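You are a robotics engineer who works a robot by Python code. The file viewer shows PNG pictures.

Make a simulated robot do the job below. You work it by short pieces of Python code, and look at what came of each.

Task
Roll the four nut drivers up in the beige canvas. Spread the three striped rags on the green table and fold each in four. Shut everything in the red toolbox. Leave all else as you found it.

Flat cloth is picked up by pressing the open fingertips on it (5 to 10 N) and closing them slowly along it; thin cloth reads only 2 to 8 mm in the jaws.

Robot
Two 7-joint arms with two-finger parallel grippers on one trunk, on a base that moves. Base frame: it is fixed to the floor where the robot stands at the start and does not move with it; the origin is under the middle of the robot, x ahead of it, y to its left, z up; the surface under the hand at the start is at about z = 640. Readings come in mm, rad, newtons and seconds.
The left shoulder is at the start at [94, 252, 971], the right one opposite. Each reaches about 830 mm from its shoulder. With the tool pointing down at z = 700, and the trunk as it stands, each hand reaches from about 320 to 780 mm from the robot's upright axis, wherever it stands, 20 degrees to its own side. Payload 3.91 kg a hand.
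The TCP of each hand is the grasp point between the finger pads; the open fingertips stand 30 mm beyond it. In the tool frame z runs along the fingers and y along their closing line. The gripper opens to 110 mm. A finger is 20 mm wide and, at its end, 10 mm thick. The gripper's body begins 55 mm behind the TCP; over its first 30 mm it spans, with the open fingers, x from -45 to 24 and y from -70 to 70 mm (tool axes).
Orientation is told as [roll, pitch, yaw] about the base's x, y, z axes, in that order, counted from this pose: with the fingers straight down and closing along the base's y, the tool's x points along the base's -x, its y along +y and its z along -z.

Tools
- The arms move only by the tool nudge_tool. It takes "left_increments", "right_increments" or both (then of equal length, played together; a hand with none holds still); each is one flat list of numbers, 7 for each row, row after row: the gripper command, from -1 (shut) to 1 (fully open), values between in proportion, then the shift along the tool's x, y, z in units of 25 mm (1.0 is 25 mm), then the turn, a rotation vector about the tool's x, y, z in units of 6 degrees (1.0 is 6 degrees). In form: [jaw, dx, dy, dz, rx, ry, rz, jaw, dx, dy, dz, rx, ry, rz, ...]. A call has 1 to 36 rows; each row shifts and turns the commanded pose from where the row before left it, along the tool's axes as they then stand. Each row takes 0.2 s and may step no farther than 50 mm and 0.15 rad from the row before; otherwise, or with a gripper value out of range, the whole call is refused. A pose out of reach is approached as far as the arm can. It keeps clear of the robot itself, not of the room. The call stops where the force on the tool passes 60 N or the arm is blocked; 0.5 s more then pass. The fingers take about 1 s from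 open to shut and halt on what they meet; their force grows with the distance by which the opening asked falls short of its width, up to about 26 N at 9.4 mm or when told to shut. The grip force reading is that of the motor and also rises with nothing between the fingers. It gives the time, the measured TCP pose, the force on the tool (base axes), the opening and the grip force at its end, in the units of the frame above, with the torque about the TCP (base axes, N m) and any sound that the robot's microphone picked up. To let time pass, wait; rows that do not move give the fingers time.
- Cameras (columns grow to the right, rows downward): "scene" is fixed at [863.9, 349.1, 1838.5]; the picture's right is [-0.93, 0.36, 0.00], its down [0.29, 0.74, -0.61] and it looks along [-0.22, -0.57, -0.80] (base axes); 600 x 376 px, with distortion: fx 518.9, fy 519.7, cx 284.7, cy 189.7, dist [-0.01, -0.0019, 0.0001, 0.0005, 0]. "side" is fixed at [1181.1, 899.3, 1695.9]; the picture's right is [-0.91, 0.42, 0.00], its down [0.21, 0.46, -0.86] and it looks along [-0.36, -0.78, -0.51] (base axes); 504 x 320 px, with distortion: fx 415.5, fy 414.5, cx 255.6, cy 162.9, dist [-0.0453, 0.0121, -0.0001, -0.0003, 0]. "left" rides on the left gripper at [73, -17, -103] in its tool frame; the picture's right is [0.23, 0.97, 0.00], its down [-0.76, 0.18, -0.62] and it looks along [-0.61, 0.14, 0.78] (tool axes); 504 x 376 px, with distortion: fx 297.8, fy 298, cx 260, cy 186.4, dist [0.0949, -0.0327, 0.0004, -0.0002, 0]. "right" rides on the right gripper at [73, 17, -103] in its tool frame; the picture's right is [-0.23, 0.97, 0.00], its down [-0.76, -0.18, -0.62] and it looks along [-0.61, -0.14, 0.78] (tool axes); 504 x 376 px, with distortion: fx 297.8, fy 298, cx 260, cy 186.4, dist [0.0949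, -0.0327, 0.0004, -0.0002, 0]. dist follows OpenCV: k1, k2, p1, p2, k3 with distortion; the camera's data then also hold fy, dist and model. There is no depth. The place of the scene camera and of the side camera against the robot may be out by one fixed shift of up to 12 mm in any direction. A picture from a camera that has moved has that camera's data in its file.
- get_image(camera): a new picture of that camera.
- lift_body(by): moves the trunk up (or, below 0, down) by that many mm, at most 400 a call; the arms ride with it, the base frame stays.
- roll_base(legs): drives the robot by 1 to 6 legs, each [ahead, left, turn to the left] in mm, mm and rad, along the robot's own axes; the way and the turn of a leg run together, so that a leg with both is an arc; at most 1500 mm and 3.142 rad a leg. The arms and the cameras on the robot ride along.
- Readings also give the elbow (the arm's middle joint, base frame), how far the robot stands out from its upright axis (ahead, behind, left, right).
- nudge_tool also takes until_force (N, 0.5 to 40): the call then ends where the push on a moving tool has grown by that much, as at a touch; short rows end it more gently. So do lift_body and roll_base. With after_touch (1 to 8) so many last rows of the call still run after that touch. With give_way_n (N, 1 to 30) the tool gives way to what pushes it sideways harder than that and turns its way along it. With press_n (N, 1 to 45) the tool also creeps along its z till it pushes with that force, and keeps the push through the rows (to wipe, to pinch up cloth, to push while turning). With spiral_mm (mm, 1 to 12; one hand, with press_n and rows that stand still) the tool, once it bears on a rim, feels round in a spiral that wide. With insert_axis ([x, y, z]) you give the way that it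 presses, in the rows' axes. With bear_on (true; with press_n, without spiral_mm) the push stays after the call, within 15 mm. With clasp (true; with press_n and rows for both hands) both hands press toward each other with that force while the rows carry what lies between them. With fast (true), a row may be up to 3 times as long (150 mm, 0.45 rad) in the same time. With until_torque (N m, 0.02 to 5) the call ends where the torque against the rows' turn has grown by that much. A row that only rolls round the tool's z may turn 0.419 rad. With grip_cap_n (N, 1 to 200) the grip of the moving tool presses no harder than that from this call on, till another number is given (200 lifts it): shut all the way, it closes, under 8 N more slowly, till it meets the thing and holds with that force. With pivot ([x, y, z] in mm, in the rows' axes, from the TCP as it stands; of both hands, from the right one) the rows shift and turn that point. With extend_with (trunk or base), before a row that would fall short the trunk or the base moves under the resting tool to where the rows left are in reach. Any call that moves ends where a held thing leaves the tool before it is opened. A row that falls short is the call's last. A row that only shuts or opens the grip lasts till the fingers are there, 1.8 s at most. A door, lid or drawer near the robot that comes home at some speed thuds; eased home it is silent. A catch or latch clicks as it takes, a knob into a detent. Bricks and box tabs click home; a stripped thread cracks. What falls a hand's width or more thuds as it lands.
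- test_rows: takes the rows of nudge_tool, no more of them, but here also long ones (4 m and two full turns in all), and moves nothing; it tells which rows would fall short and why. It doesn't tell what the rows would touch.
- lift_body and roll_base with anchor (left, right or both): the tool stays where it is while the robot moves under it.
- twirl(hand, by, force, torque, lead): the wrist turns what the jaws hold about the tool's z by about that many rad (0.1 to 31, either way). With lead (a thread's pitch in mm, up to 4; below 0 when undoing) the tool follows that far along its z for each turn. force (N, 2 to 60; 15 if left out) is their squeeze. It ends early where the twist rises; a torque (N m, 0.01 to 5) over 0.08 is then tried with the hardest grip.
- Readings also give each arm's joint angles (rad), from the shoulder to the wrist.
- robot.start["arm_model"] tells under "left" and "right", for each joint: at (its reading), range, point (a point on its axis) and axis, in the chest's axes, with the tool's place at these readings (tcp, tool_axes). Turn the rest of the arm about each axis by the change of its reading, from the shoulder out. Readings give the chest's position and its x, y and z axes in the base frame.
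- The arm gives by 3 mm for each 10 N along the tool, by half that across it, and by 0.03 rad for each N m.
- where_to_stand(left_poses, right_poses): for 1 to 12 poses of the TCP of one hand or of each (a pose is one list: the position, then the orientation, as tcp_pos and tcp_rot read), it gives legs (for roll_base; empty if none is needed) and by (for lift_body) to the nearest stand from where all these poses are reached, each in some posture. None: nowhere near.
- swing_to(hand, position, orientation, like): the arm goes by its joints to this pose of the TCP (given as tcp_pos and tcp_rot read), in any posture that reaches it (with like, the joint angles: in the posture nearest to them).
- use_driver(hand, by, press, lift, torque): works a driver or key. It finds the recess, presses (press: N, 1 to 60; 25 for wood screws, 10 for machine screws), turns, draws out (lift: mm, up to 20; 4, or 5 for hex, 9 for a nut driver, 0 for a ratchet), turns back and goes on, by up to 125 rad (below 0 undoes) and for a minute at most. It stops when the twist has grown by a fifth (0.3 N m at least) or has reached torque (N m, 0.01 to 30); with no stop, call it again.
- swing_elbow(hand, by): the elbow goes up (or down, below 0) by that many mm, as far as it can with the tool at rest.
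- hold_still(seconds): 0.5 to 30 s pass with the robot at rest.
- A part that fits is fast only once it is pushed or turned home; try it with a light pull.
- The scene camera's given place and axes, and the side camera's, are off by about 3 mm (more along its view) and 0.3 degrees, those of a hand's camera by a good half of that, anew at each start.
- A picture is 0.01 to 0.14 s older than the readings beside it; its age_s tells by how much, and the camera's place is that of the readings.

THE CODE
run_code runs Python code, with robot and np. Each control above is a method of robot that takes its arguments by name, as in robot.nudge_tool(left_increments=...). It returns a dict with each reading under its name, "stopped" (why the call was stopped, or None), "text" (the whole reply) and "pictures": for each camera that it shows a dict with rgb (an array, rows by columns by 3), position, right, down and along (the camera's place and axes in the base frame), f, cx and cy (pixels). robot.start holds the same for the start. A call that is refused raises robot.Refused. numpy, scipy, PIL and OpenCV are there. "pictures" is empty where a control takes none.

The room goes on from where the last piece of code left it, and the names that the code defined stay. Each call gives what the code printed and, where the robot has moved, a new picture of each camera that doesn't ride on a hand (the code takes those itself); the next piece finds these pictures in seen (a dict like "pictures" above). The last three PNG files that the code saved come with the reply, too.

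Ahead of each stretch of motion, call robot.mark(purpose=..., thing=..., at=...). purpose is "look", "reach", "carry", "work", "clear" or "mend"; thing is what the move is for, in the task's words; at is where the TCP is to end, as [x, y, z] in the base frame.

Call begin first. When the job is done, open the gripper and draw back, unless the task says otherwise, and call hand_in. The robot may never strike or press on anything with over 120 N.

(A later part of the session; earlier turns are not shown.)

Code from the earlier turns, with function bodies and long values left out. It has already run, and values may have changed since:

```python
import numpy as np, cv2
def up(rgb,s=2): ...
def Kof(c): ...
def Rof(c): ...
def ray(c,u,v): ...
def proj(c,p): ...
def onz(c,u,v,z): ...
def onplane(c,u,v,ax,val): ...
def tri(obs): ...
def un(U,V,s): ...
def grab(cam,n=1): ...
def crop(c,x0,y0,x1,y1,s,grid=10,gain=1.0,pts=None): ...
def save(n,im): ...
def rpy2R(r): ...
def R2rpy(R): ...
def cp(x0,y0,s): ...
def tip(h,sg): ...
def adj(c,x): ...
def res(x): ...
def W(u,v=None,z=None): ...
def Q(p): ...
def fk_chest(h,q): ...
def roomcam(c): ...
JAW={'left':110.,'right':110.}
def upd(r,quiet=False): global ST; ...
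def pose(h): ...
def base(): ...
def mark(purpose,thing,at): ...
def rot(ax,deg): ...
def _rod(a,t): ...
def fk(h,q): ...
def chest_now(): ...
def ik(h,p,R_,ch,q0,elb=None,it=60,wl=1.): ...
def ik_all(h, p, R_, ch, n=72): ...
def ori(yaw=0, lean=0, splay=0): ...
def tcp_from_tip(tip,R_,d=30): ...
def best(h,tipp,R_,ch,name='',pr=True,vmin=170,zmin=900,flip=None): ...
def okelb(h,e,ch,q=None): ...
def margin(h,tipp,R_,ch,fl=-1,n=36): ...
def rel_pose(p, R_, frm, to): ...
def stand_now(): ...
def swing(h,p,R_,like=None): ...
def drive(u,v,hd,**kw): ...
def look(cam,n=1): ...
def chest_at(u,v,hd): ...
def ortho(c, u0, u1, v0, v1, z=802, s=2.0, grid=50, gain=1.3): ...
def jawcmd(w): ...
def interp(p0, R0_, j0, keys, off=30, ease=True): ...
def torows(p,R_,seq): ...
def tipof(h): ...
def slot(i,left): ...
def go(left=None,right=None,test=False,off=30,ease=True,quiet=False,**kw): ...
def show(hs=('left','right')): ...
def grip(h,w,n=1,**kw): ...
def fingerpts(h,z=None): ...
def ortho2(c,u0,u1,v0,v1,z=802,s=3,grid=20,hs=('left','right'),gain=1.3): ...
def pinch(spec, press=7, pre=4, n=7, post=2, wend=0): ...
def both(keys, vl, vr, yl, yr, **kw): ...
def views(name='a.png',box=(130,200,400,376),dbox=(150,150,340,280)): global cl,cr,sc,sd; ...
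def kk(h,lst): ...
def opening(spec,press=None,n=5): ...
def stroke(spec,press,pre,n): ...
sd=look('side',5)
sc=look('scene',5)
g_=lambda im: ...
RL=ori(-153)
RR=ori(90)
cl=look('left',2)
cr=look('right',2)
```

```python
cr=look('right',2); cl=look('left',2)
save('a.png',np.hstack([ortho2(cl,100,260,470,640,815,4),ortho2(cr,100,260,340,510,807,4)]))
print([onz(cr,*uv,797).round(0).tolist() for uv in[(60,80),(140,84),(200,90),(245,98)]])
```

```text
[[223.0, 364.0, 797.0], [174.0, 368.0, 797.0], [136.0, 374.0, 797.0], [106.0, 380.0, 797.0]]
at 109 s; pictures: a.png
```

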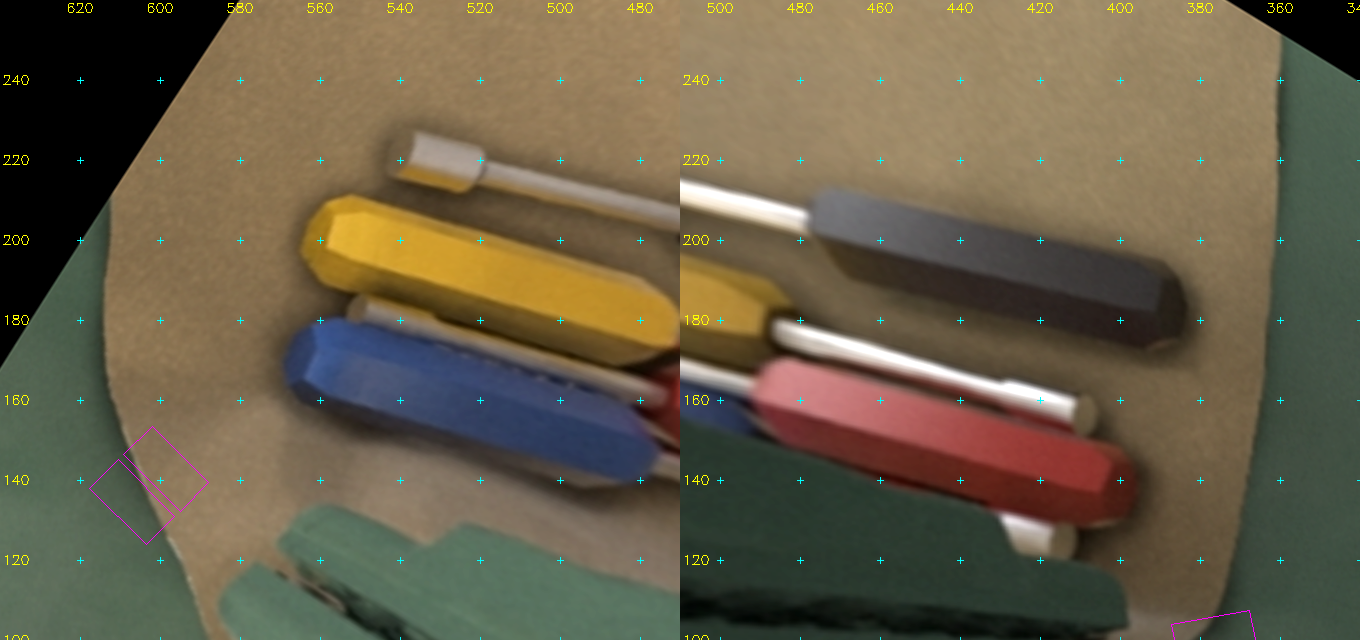

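```python
mark('mend','nut drivers',[138,396,833])
RR=ori(77)
go(left=[(3,[140,585,888],ori(-130),0),(3,[145,570,878],ori(-125),0)],right=[(3,[122,372,832],ori(86),0),(3,[133.4,375,803.5],RR,0)])
go(right=[(5,[138,396,803.5],RR,0)],until_force=6,ease=False)
views()
```

```text
t 110.7 stopped: None | base [-257.5  723.5] -12.3
  left tip [147.  571.9 877.5] z [0.0, 0.0, -1.0] F [-4.3 -1.2 -1.6] w 1.9 g 26.3 elb [ 112.  878. 1104.] q [1.4, 0.0, -1.5, 1.4, 1.1, -1.6, -0.6]
  right tip [133.6 372.5 803.3] z [0.0, -0.01, -1.0] F [ 2.1 -1.9 -1.7] w 2.1 g 12.9 elb [-133.  227. 1075.] q [1.1, 0.8, -1.2, 1.6, 1.1, -1.5, -0.7]
  >> stops so far: 1, the hardest at 111 N
    left None tip [147.  571.9 877.5] miss [ 1.9  1.8 -0.5] 0.2
    right None tip [133.6 372.5 803.3] miss [ 0.2 -2.2 -0.2] 0.6
t 112.0 stopped: None | base [-257.5  723.5] -12.3
  right tip [137.4 396.1 802.8] z [-0.0, 0.0, -1.0] F [ 0.  -0.3  0.1] w 2.1 g 13.0 elb [-123.  238. 1070.] q [1.1, 0.7, -1.2, 1.6, 1.0, -1.5, -0.7]
  >> stops so far: 1, the hardest at 111 N
    right None tip [137.4 396.1 802.8] miss [-0.5  0.  -0.7] 0.2
at 112 s; pictures: scene, side, a.png
```

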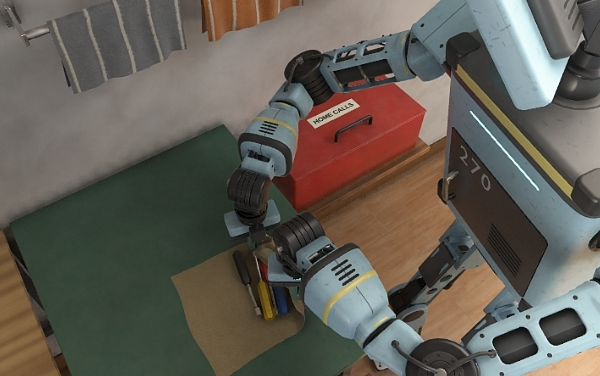

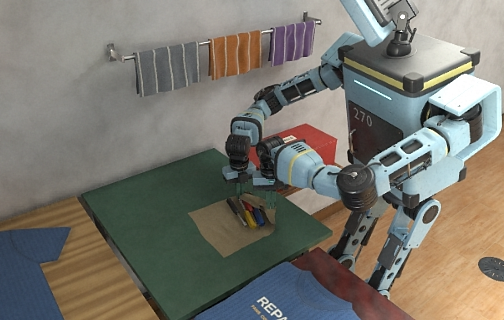

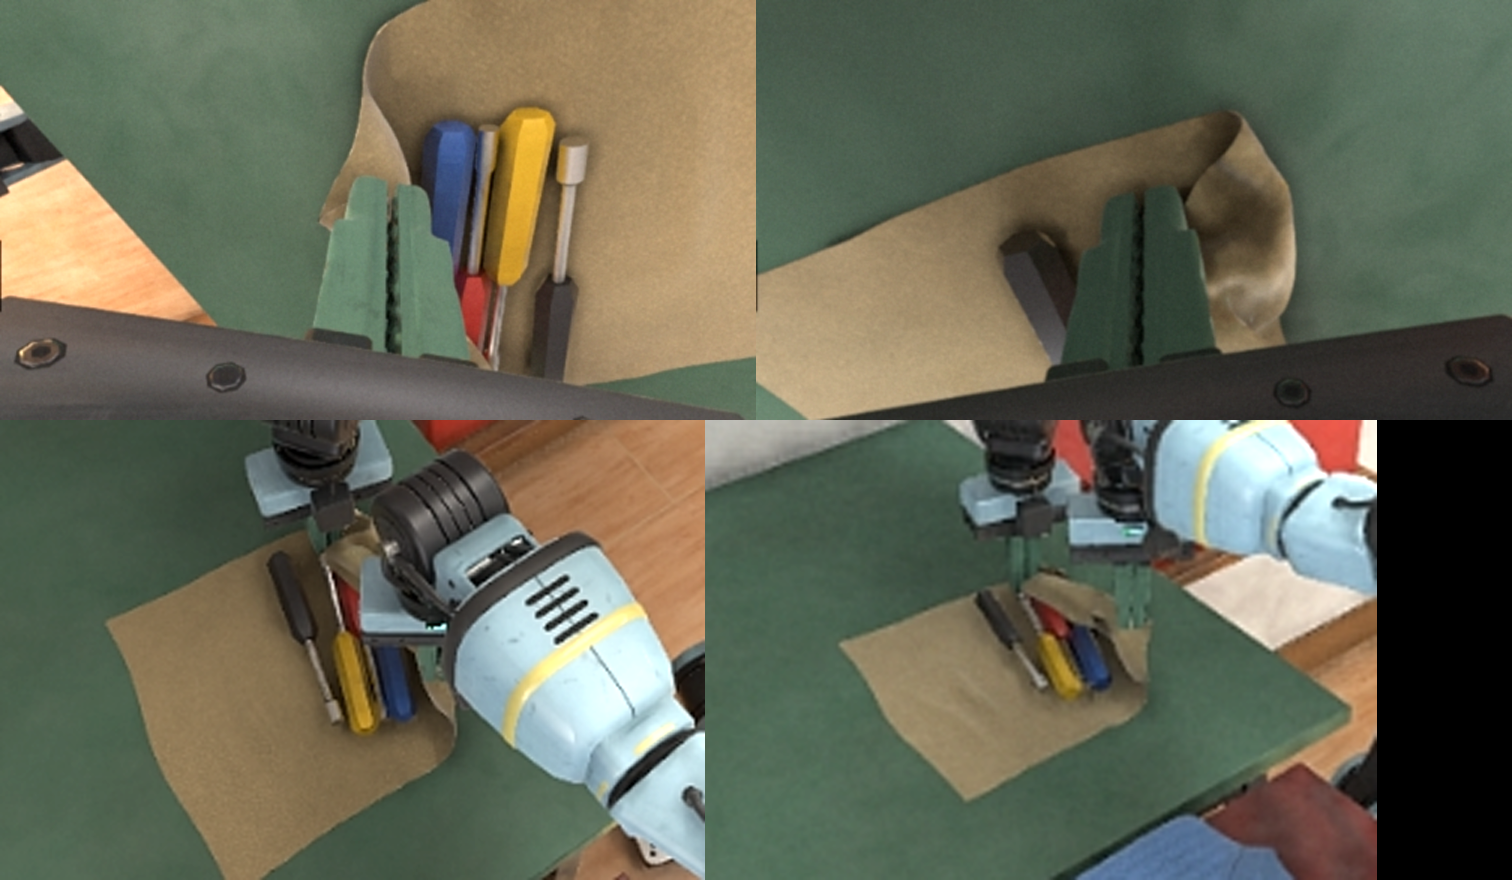

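```python
mark('mend','nut drivers',[186,394,833])
go(left=[(2,[152,568,876],None,0),(3,[165,566,872],ori(-120),0)],right=[(2,[140,368,806],RR,0),(3,[179.5,364,803.5],RR,0)],quiet=True)
go(right=[(6,[186.2,394,803.5],RR,0)],until_force=6,ease=False)
views()
save('b.png',np.hstack([ortho(sc,80,260,340,640,812,2.5,20,1.6),ortho(cl,80,260,340,640,815,2.5,20,1.3)]))
```

```text
t 115.1 stopped: None | base [-257.5  723.5] -12.3
  right tip [186.3 393.3 802.9] z [-0.0, -0.0, -1.0] F [ 0.3 -0.4  0.2] w 2.1 g 13.0 elb [ -90.  264. 1070.] q [1.2, 0.6, -1.2, 1.4, 1.1, -1.5, -0.8]
  >> stops so far: 1, the hardest at 111 N
    right None tip [186.3 393.3 802.9] miss [ 0.1 -0.7 -0.6] 0.1
at 115 s; pictures: scene, side, a.png, b.png
```

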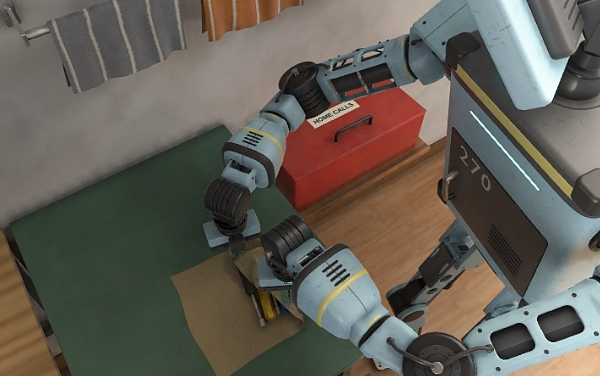

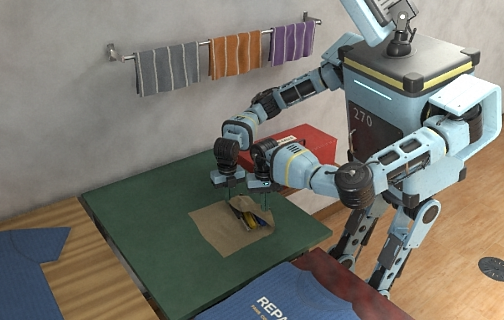

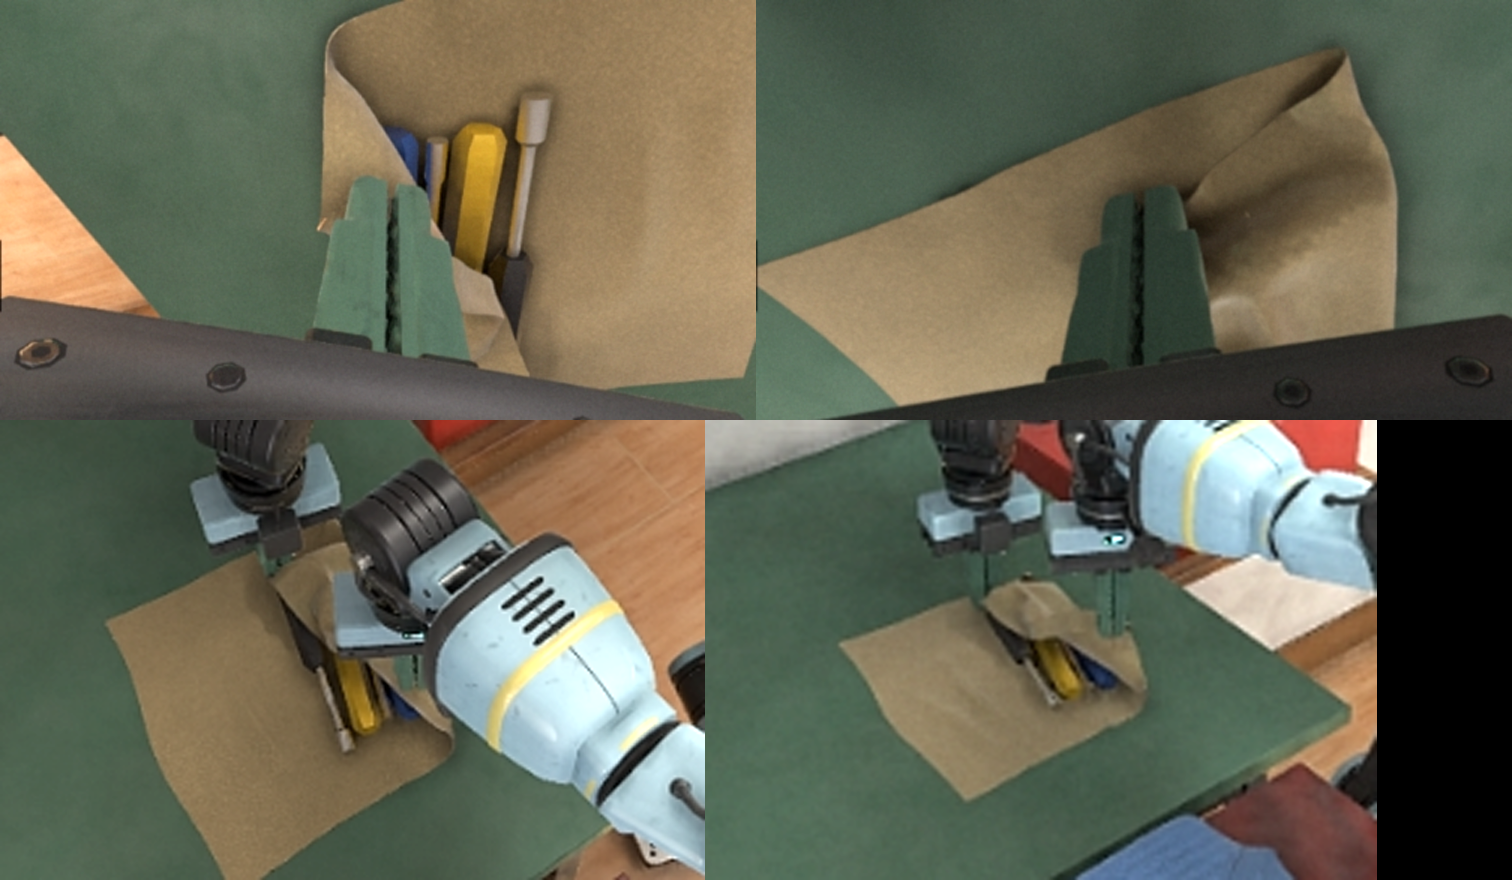

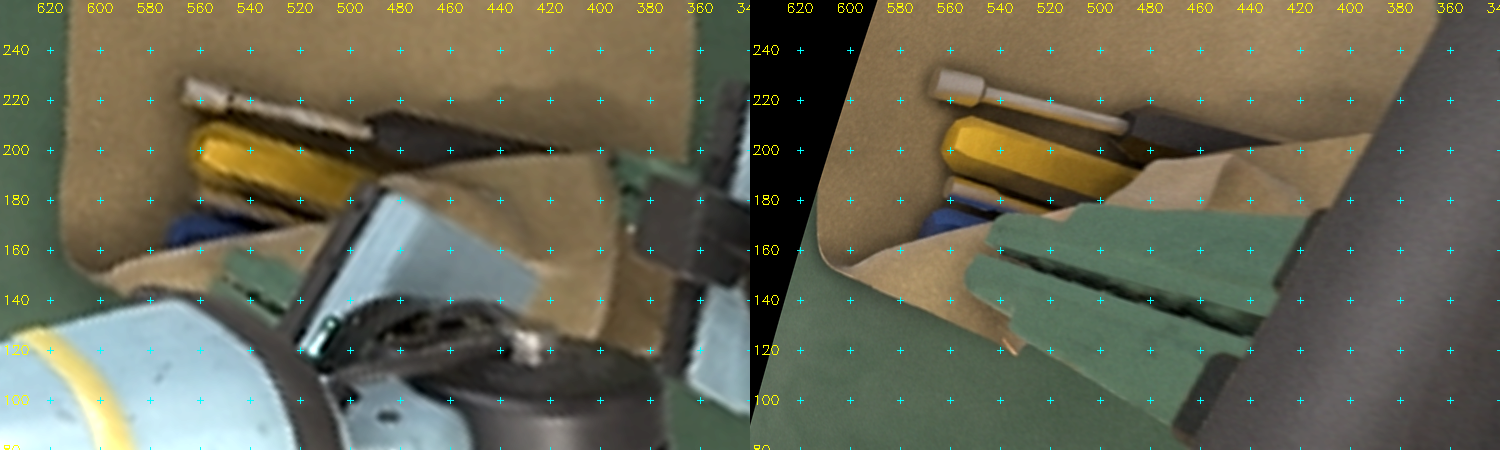

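```python
mark('work','beige canvas',[201,377,831])
go(left=[(3,[196,588,860],ori(-115),0),(3,[240,601,842],ori(-110),0),(3,[249,602,811],ori(-108),0)],
   right=[(3,[184,378,826],ori(80),0),(3,[198,377,828],ori(82),0),(3,[202,377,802],ori(82),0)])
views()
```

```text
t 117.4 stopped: None | base [-257.5  723.5] -12.3
  left tip [248.6 602.  810.7] z [-0.0, 0.0, -1.0] F [-4.3 -2.6 -1. ] w 1.9 g 26.1 elb [ 102.  867. 1091.] q [1.3, -0.0, -1.4, 0.9, 1.1, -1.4, -0.7]
  right tip [201.4 377.9 802.1] z [0.0, 0.0, -1.0] F [0.7 1.5 0. ] w 2.1 g 13.1 elb [ -82.  268. 1074.] q [1.2, 0.6, -1.2, 1.3, 1.1, -1.4, -1.0]
  >> stops so far: 1, the hardest at 111 N
    left None tip [248.6 602.  810.7] miss [-0.3 -0.  -0.3] 0.1
    right None tip [201.4 377.9 802.1] miss [-0.6  0.9  0.1] 0.4
at 117 s; pictures: scene, side, a.png
```

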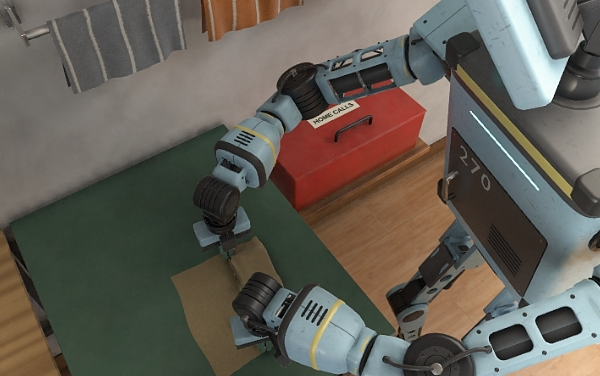

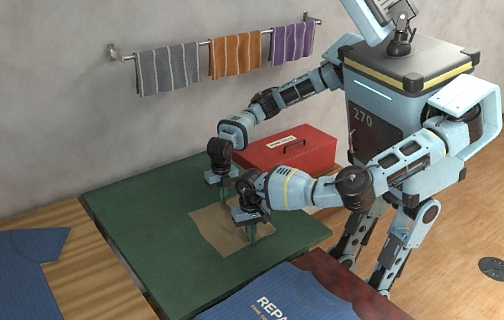

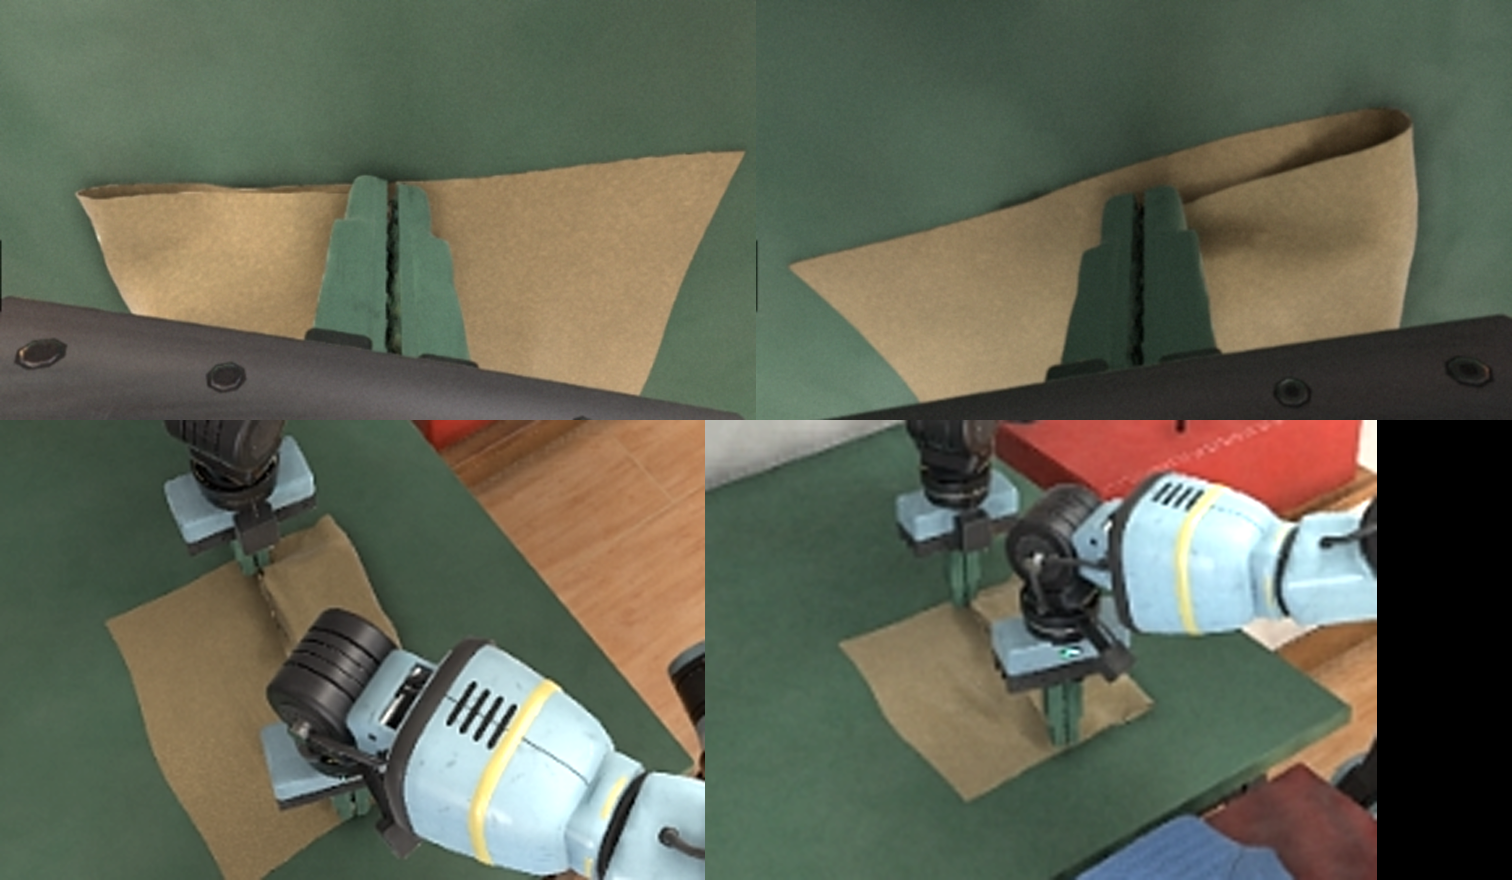

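```python
mark('work','beige canvas',[172,375,831])
go(left=[(10,[196,604,810],ori(-104),0)],right=[(10,[172,375.5,801.5],ori(85),0)],until_force=8,ease=False)
views()
save('b.png',np.hstack([ortho(sc,60,380,330,640,802,2.2,20,1.6),ortho(sd,60,380,330,640,802,2.2,20,1.5)]))
```

```text
t 120.0 stopped: None | base [-257.5  723.5] -12.3
  left tip [196.3 603.9 810.1] z [0.0, -0.01, -1.0] F [ 0.5 -2.5  0.3] w 1.9 g 26.0 elb [ 103.  895. 1076.] q [1.3, 0.1, -1.4, 1.2, 1.1, -1.5, -0.5]
  right tip [172.3 376.1 801.2] z [0.0, 0.0, -1.0] F [0.9 2.6 0. ] w 2.1 g 13.2 elb [-104.  248. 1076.] q [1.1, 0.7, -1.2, 1.5, 1.1, -1.4, -1.0]
  >> stops so far: 1, the hardest at 111 N
    left None tip [196.3 603.9 810.1] miss [0.3 0.  0.1] 0.3
    right None tip [172.3 376.1 801.2] miss [ 0.3  0.4 -0.3] 0.3
at 120 s; pictures: scene, side, a.png, b.png
```

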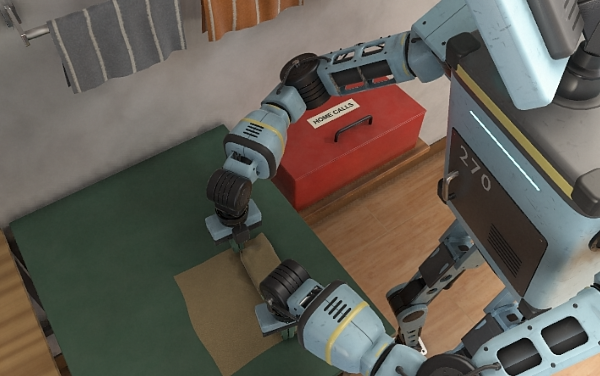

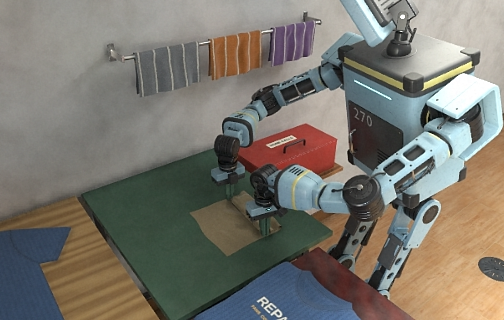

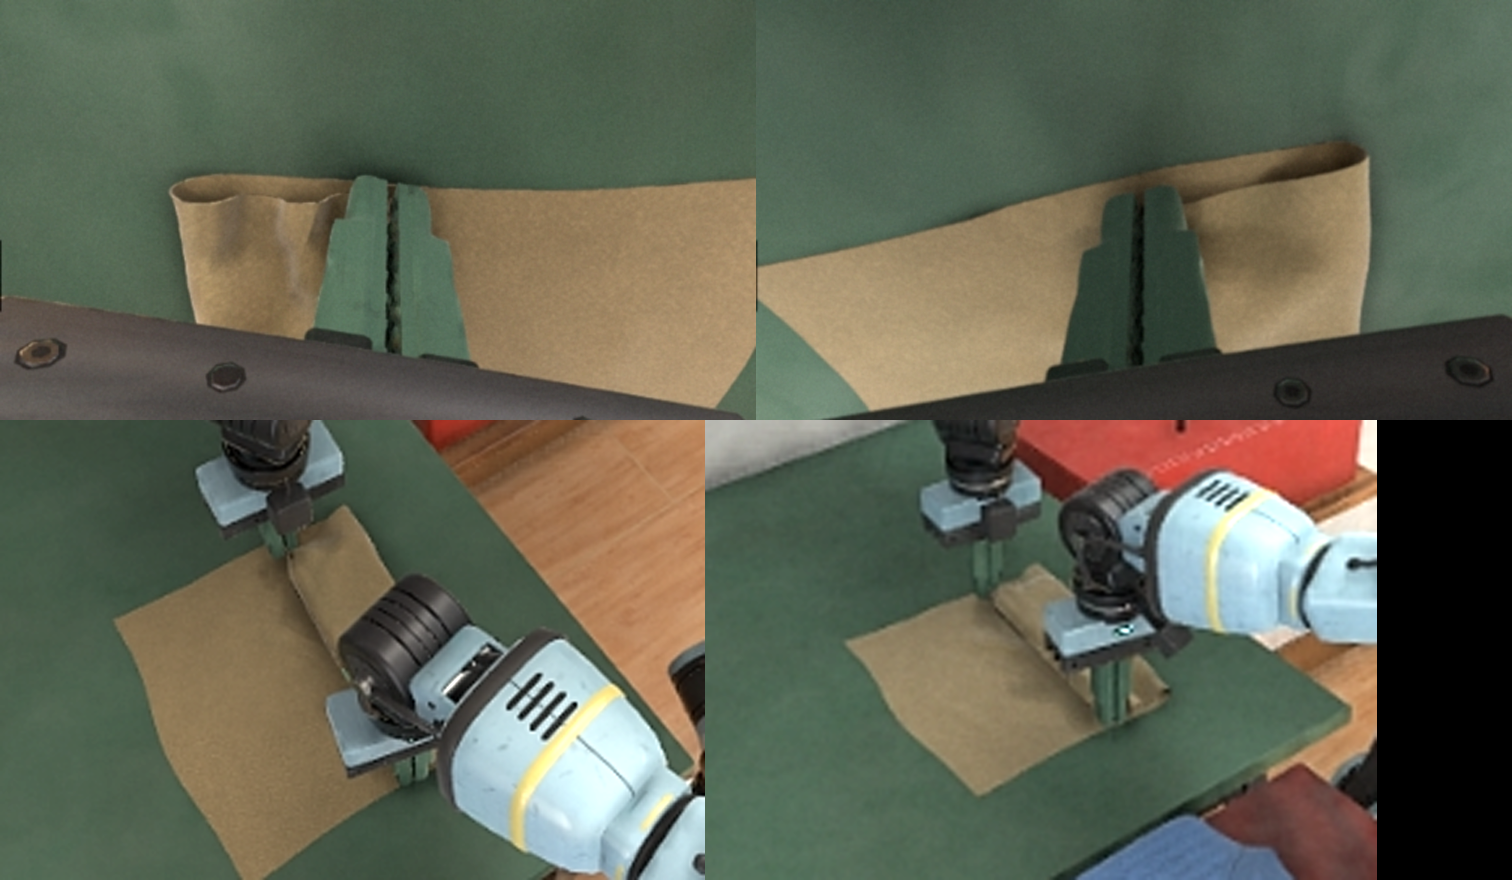

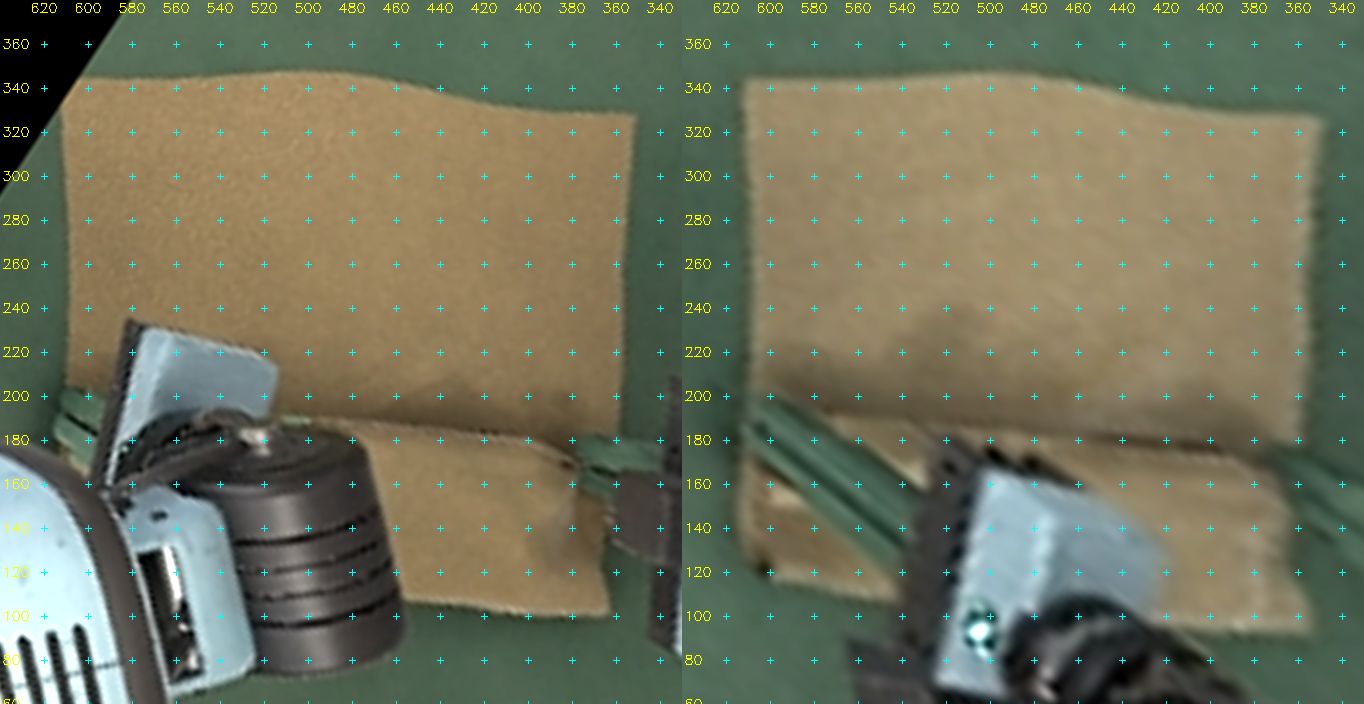

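```python
SETC=[('right',(314,365,800),ori(131)),('left',(331,597,805),ori(-139)),('right',(190,370,930),ori(120,-5)),('left',(205,600,935),ori(-125,-5)),
('right',(80,375,800),ori(100,-5)),('left',(100,605,805),ori(-105,-5)),('right',(143,378,800),ori(86)),('left',(160,598,805),ori(-94)),
('right',(400,375,830),ori(88,-10)),('left',(405,595,835),ori(-92,-10))]
def evalstand(st_,SET):
    ch=chest_at(*st_); m=[margin(h,p,R_,ch,n=24)[1] for h,p,R_ in SET]
    ev=[min([a[2][1] for a in ik_all(h,tcp_from_tip(p,R_),R_,ch,24) if a[0][5]<0] or [-1]) for h,p,R_ in SET if h=='right']
    return (round(float(min(m)),2),st_,np.round(m,2).tolist(),np.round(ev).tolist())
res_=[evalstand((u,v,hd),SETC) for u in(-230,-200,-170) for v in(580,620,660,700) for hd in(-25,-15,-5)]
for a in sorted(res_,reverse=True)[:8]: print(a)
```

```text
(0.18, (-200, 700, -15), [0.72, 0.48, 0.18, 0.63, 0.46, 0.48, 0.51, 0.6, 0.36, 0.41], [300.0, 175.0, 159.0, 188.0, 380.0])
(0.17, (-170, 700, -15), [0.76, 0.53, 0.17, 0.61, 0.37, 0.44, 0.5, 0.57, 0.67, 0.49], [268.0, 163.0, 150.0, 176.0, 314.0])
(0.14, (-200, 660, -15), [0.67, 0.61, 0.14, 0.65, 0.43, 0.51, 0.46, 0.63, 0.44, 0.57], [274.0, 152.0, 134.0, 164.0, 346.0])
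(0.12, (-170, 700, -5), [0.79, 0.24, 0.12, 0.44, 0.25, 0.42, 0.4, 0.43, 0.89, 0.13], [230.0, 145.0, 138.0, 158.0, 263.0])
(0.12, (-170, 660, -15), [0.77, 0.66, 0.12, 0.57, 0.34, 0.46, 0.45, 0.59, 0.62, 0.62], [243.0, 140.0, 126.0, 152.0, 288.0])
(0.12, (-200, 620, -5), [0.73, 0.46, 0.12, 0.66, 0.3, 0.5, 0.47, 0.6, 0.78, 0.38], [208.0, 111.0, 101.0, 126.0, 249.0])
(0.1, (-170, 620, -5), [0.55, 0.52, 0.1, 0.61, 0.22, 0.46, 0.29, 0.57, 0.81, 0.47], [186.0, 101.0, 94.0, 116.0, 219.0])
(0.1, (-230, 580, -5), [0.74, 0.5, 0.1, 0.54, 0.29, 0.56, 0.43, 0.66, 0.57, 0.39], [218.0, 107.0, 94.0, 121.0, 276.0])
at 120 s; pictures: none, as the robot has not moved
```

```python
mark('clear','beige canvas',[180,372,875])
go(left=[(1,[198,604,811],None,14),(3,[206,610,850],ori(-112),30)],right=[(1,[174,376,802],None,14),(3,[182,370,842],ori(95),30)],quiet=True)
mark('reach','beige canvas',[314,365,850])
drive(-192,692,-15)
def corner_pinch(c,bis,d=20):
    b=np.array([*bis,0.]); b/=np.linalg.norm(b); return np.array([*c,0.])+d*b
hR=corner_pinch((328,352),(-1,1.08))+[0,0,818]; hL=corner_pinch((345,612),(-1,-.95))+[0,0,826]
go(left=[(5,hL,ori(-136),32)],right=[(5,hR,ori(133),32)])
cl,cr,sc=look('left'),look('right'),look('scene',2)
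save('a.png',np.hstack([ortho2(cl,270,390,540,660,805,s=4),ortho2(cr,260,380,310,430,797,s=4)]))
save('b.png',ortho(sc,60,380,330,640,802,2.2,20,1.6))
```

```text
t 122.6 stopped: None | base [-193.2  695.3] -15.1
  left tip [265.8 556.  849. ] z [0.0, 0.0, -1.0] F [-0.2 -0.3 -0.3] w 30.1 g 0.0 elb [ 187.  853. 1096.] q [1.3, 0.1, -1.4, 1.3, 1.1, -1.5, -0.6]
  right tip [230.3 317.  841.4] z [0.0, -0.0, -1.0] F [ 0.2 -0.2 -0.6] w 30.2 g 0.1 elb [ -54.  202. 1095.] q [1.2, 0.7, -1.2, 1.5, 1.1, -1.5, -1.1]
  >> stops so far: 1, the hardest at 111 N
t 124.2 stopped: None | base [-192.9  695.1] -15.1
  left tip [330.3 599.  827.4] z [0.0, 0.0, -1.0] F [-0.6 -0.2 -0.3] w 30.1 g 0.2 elb [ 194.  870. 1102.] q [1.4, 0.1, -1.4, 1.1, 1.2, -1.4, -1.2]
  right tip [313.6 366.8 818. ] z [0.0, -0.0, -1.0] F [ 0.5 -0.5 -0.7] w 30.2 g 0.1 elb [  23.  284. 1098.] q [1.3, 0.4, -1.3, 1.0, 1.1, -1.4, -2.0]
  >> stops so far: 1, the hardest at 111 N
    left None tip [330.3 599.  827.4] miss [-0.2  0.6  1.4] 0.3
    right None tip [313.6 366.8 818. ] miss [-0.8  0.2  0. ] 0.2
at 124 s; pictures: scene, side, a.png, b.png
```

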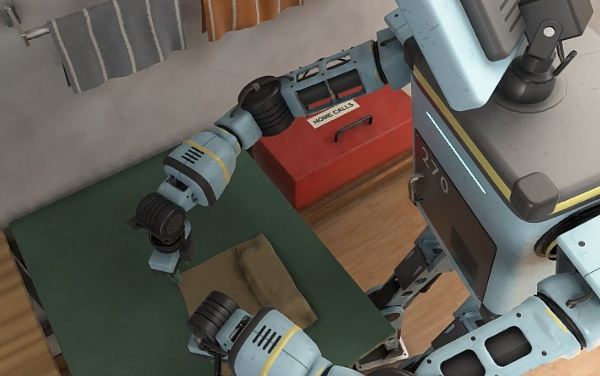

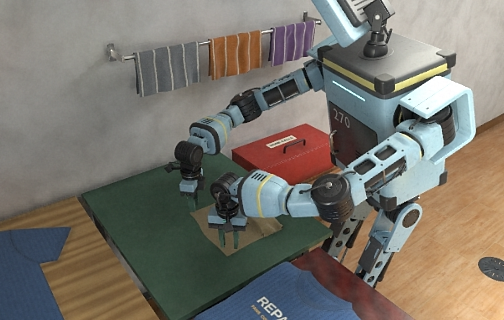

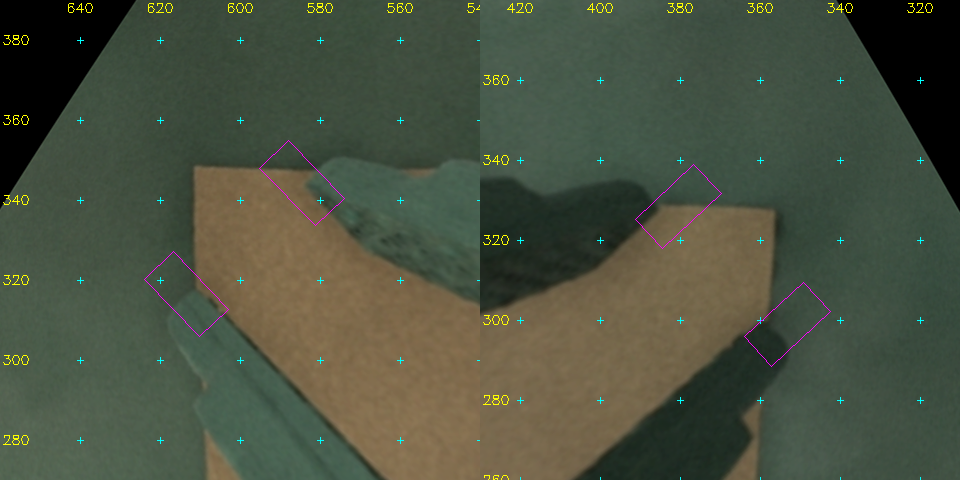

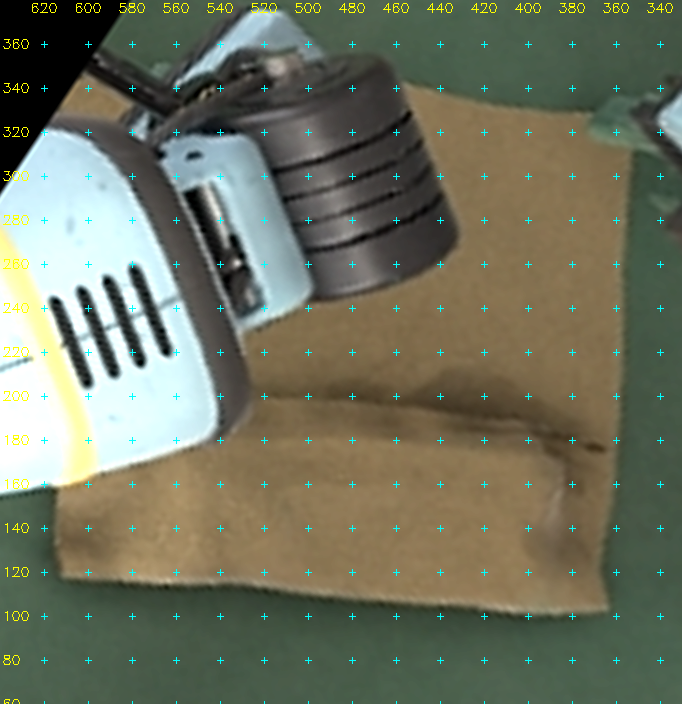

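```python
def pinch(hs,press=6,pre=3,n=4,shift=None,wend=0):
    a={}
    for h in hs:
        p,R_=pose(h); w0=JAW[h]; dt=np.zeros(3) if shift is None else R_.T@np.array(shift[h],float)/25
        rows=[jawcmd(w0),0,0,0,0,0,0]*pre
        for i in range(n): rows+=[jawcmd(w0+(wend-w0)*(i+1)/n),*(dt/n),0,0,0]
        rows+=[jawcmd(wend),0,0,0,0,0,0]*2
        a[h+'_increments']=[float(x) for x in rows]; JAW[h]=wend
    r=upd(robot.nudge_tool(**a,press_n=press,grip_cap_n=200),True); show(hs); return r
pL_=corner_pinch((348.5,611.5),(-1,-.97),21); pR_=corner_pinch((327.5,356),(-1,1.08),21)
mark('work','beige canvas',pR_+[0,0,826])
go(left=[(2,pL_+[0,0,807],ori(-136),28)],right=[(2,pR_+[0,0,799],ori(133),28)],quiet=True)
pinch(['left','right'],n=6)
cl,cr=look('left'),look('right')
save('a.png',np.hstack([crop(cl,60,0,420,260,2,grid=0,gain=1.4),crop(cr,80,0,440,260,2,grid=0,gain=1.4)]))
```

```text
t 129.6 stopped: None | base [-192.9  695.2] -15.1
  left tip [333.  595.3 805.3] z [0.0, -0.01, -1.0] F [-0.9 -0.5  7.2] w 0.0 g 20.7 elb [ 188.  859. 1092.] q [1.3, 0.1, -1.4, 1.0, 1.1, -1.4, -1.2]
  right tip [314.2 372.6 795.8] z [0.01, 0.01, -1.0] F [1.1 0.5 4.5] w 1.8 g 26.3 elb [  23.  295. 1088.] q [1.3, 0.3, -1.3, 0.9, 1.1, -1.4, -2.0]
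  >> stops so far: 1, the hardest at 111 N
at 130 s; pictures: scene, side, a.png
```

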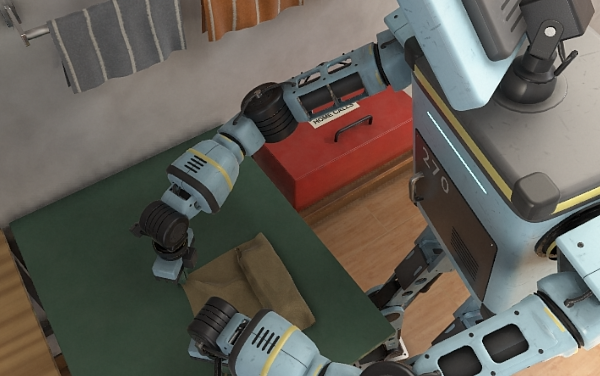

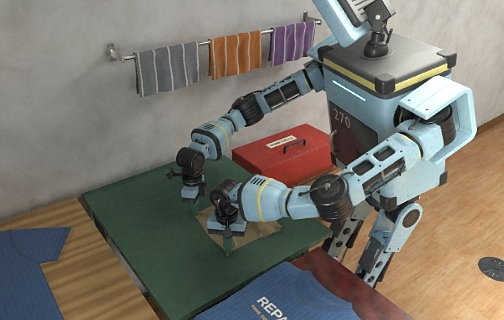

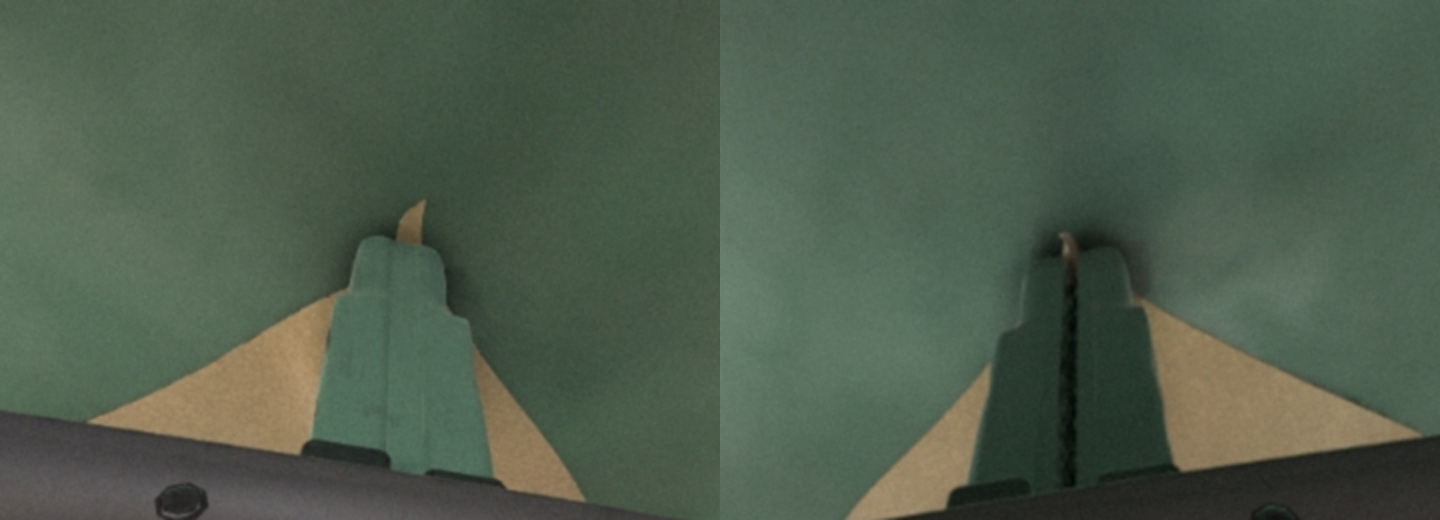

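```python
mark('mend','beige canvas',[330,594,845])
go(left=[(1,[333,595.3,813],None,8),(2,[330,593,817],None,40)])
cl=look('left',2)
save('a.png',np.hstack([crop(cl,140,20,400,240,2.2,grid=0,gain=1.6)[:480],ortho2(cl,270,390,540,660,805,s=4,gain=1.6)]))
```

```text
t 131.3 stopped: None | base [-192.9  695.1] -15.1
  left tip [329.6 593.9 813. ] z [0.0, -0.01, -1.0] F [-0.3 -0.  -0.3] w 40.5 g 0.1 elb [ 189.  863. 1094.] q [1.3, 0.1, -1.4, 1.0, 1.1, -1.4, -1.2]
  >> stops so far: 1, the hardest at 111 N
    left None tip [329.6 593.9 813. ] miss [-0.4  0.9 -4. ] 0.2
at 131 s; pictures: scene, side, a.png
```

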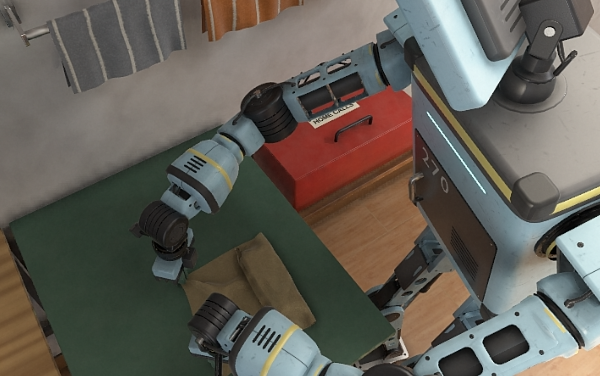

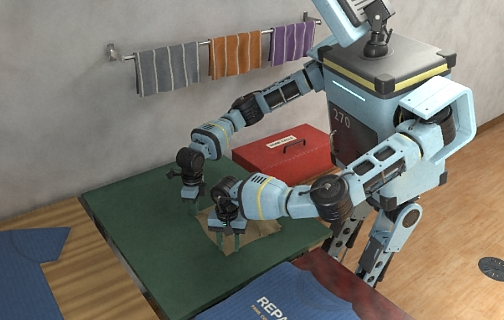

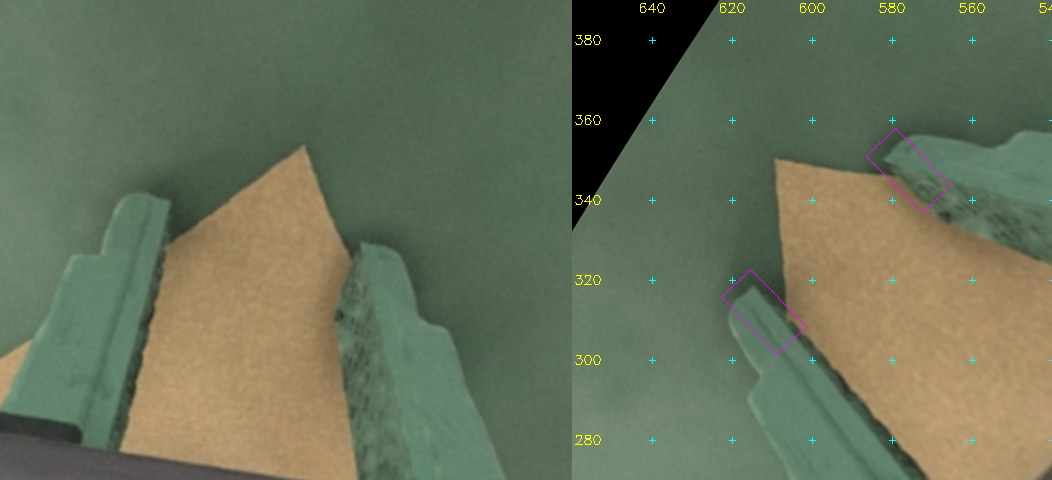

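```python
pL_=corner_pinch((350,609.5),(-1,-.97),33)
go(left=[(2,pL_+[0,0,807.5],ori(-136),44)],quiet=True)
pinch(['left'],n=8,pre=2)
cl=look('left'); save('a.png',crop(cl,60,0,420,260,2,grid=0,gain=1.4))
```

```text
t 140.9 stopped: None | base [-192.9  695.1] -15.1
  left tip [326.4 583.8 805.4] z [0.0, -0.0, -1.0] F [ 0.2 -5.4  5.8] w 6.4 g 3.9 elb [ 184.  851. 1091.] q [1.3, 0.1, -1.4, 1.0, 1.1, -1.4, -1.2]
  >> stops so far: 1, the hardest at 111 N
at 141 s; pictures: scene, side, a.png
```

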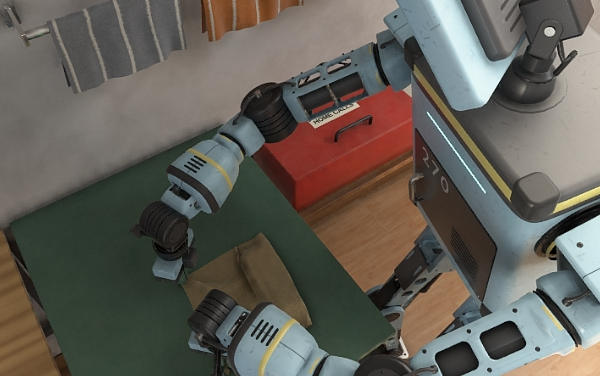

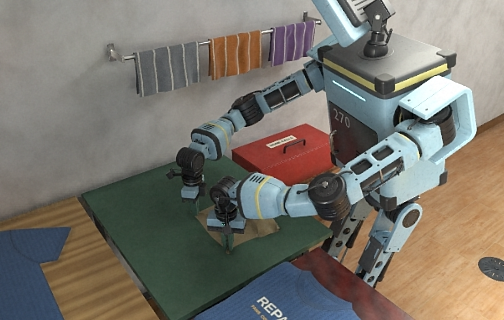

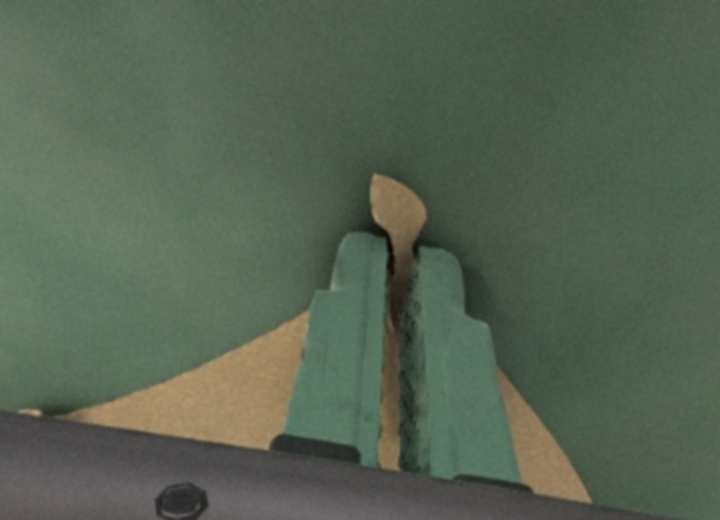

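```python
t=tipof('left')
go(left=[(3,t+[0,-4,1],None,0)],ease=False)
cl=look('left'); save('a.png',crop(cl,60,0,420,260,2,grid=0,gain=1.4))
show()
```

```text
t 142.2 stopped: None | base [-192.9  695.1] -15.1
  left tip [326.8 580.9 805.2] z [0.0, -0.0, -1.0] F [-0.6 -2.   6.4] w 2.1 g 25.8 elb [ 184.  846. 1092.] q [1.3, 0.1, -1.4, 1.0, 1.1, -1.4, -1.2]
  >> stops so far: 1, the hardest at 111 N
    left None tip [326.8 580.9 805.2] miss [ 0.4  0.9 -1.2] 0.2
t 142.2 stopped: None | base [-192.9  695.1] -15.1
  left tip [326.8 580.9 805.2] z [0.0, -0.0, -1.0] F [-0.6 -2.   6.4] w 2.1 g 25.8 elb [ 184.  846. 1092.] q [1.3, 0.1, -1.4, 1.0, 1.1, -1.4, -1.2]
  right tip [314.1 373.5 795.8] z [0.01, 0.01, -1.0] F [0.6 2.2 4.1] w 1.8 g 26.0 elb [  23.  295. 1088.] q [1.3, 0.3, -1.3, 0.9, 1.1, -1.4, -2.0]
  >> stops so far: 1, the hardest at 111 N
at 142 s; pictures: scene, side, a.png
```

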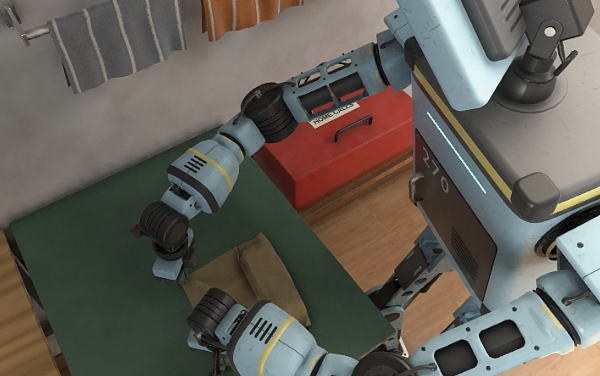

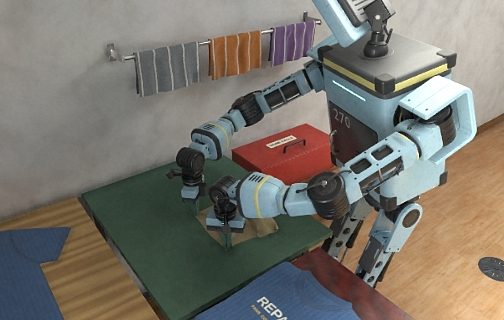

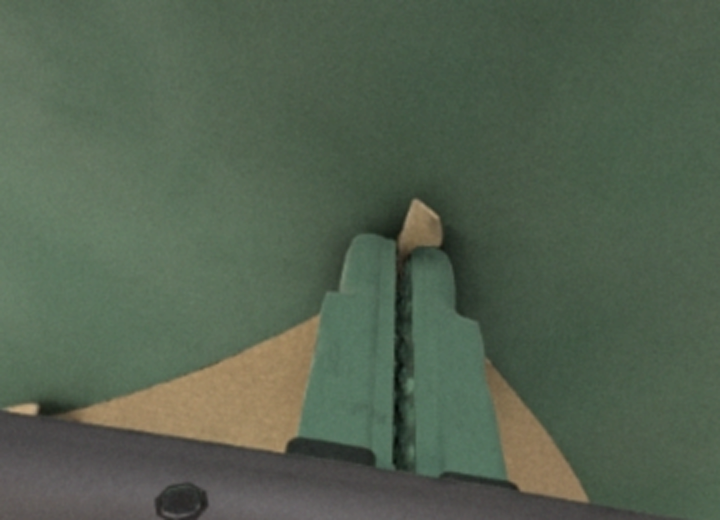

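```python
mark('work','beige canvas',[105,387,872])
kl=[(3,[312,583,856],ori(-134),0),(4,[250,587,905],ori(-128,-3),0),(4,[180,592,892],ori(-120,-6),0),(4,[122,596,848],ori(-112,-10),0)]
kr=[(3,[297,375,848],ori(131),0),(4,[232,380,899],ori(122,-3),0),(4,[158,385,886],ori(113,-6),0),(4,[97,389,840],ori(104,-10),0)]
go(left=kl,right=kr)
views()
```

```text
t 145.7 stopped: None | base [-192.9  695.1] -15.1
  left tip [121.2 594.7 846.3] z [0.17, -0.01, -0.99] F [-0.9 -6.5  0.2] w 2.1 g 26.0 elb [ 168.  892. 1048.] q [1.2, 0.2, -1.5, 1.9, 0.8, -1.7, -0.0]
  right tip [ 96.8 391.7 838.5] z [0.17, 0.01, -0.98] F [ 0.9  6.5 -0.6] w 1.8 g 26.0 elb [-147.  161. 1082.] q [1.0, 0.9, -1.3, 2.2, 0.8, -1.4, -0.9]
  >> stops so far: 1, the hardest at 111 N
    left None tip [121.2 594.7 846.3] miss [-0.7 -1.1 -1.6] 0.6
    right None tip [ 96.8 391.7 838.5] miss [-0.2  2.5 -1.5] 0.4
at 147 s; pictures: scene, side, a.png
```

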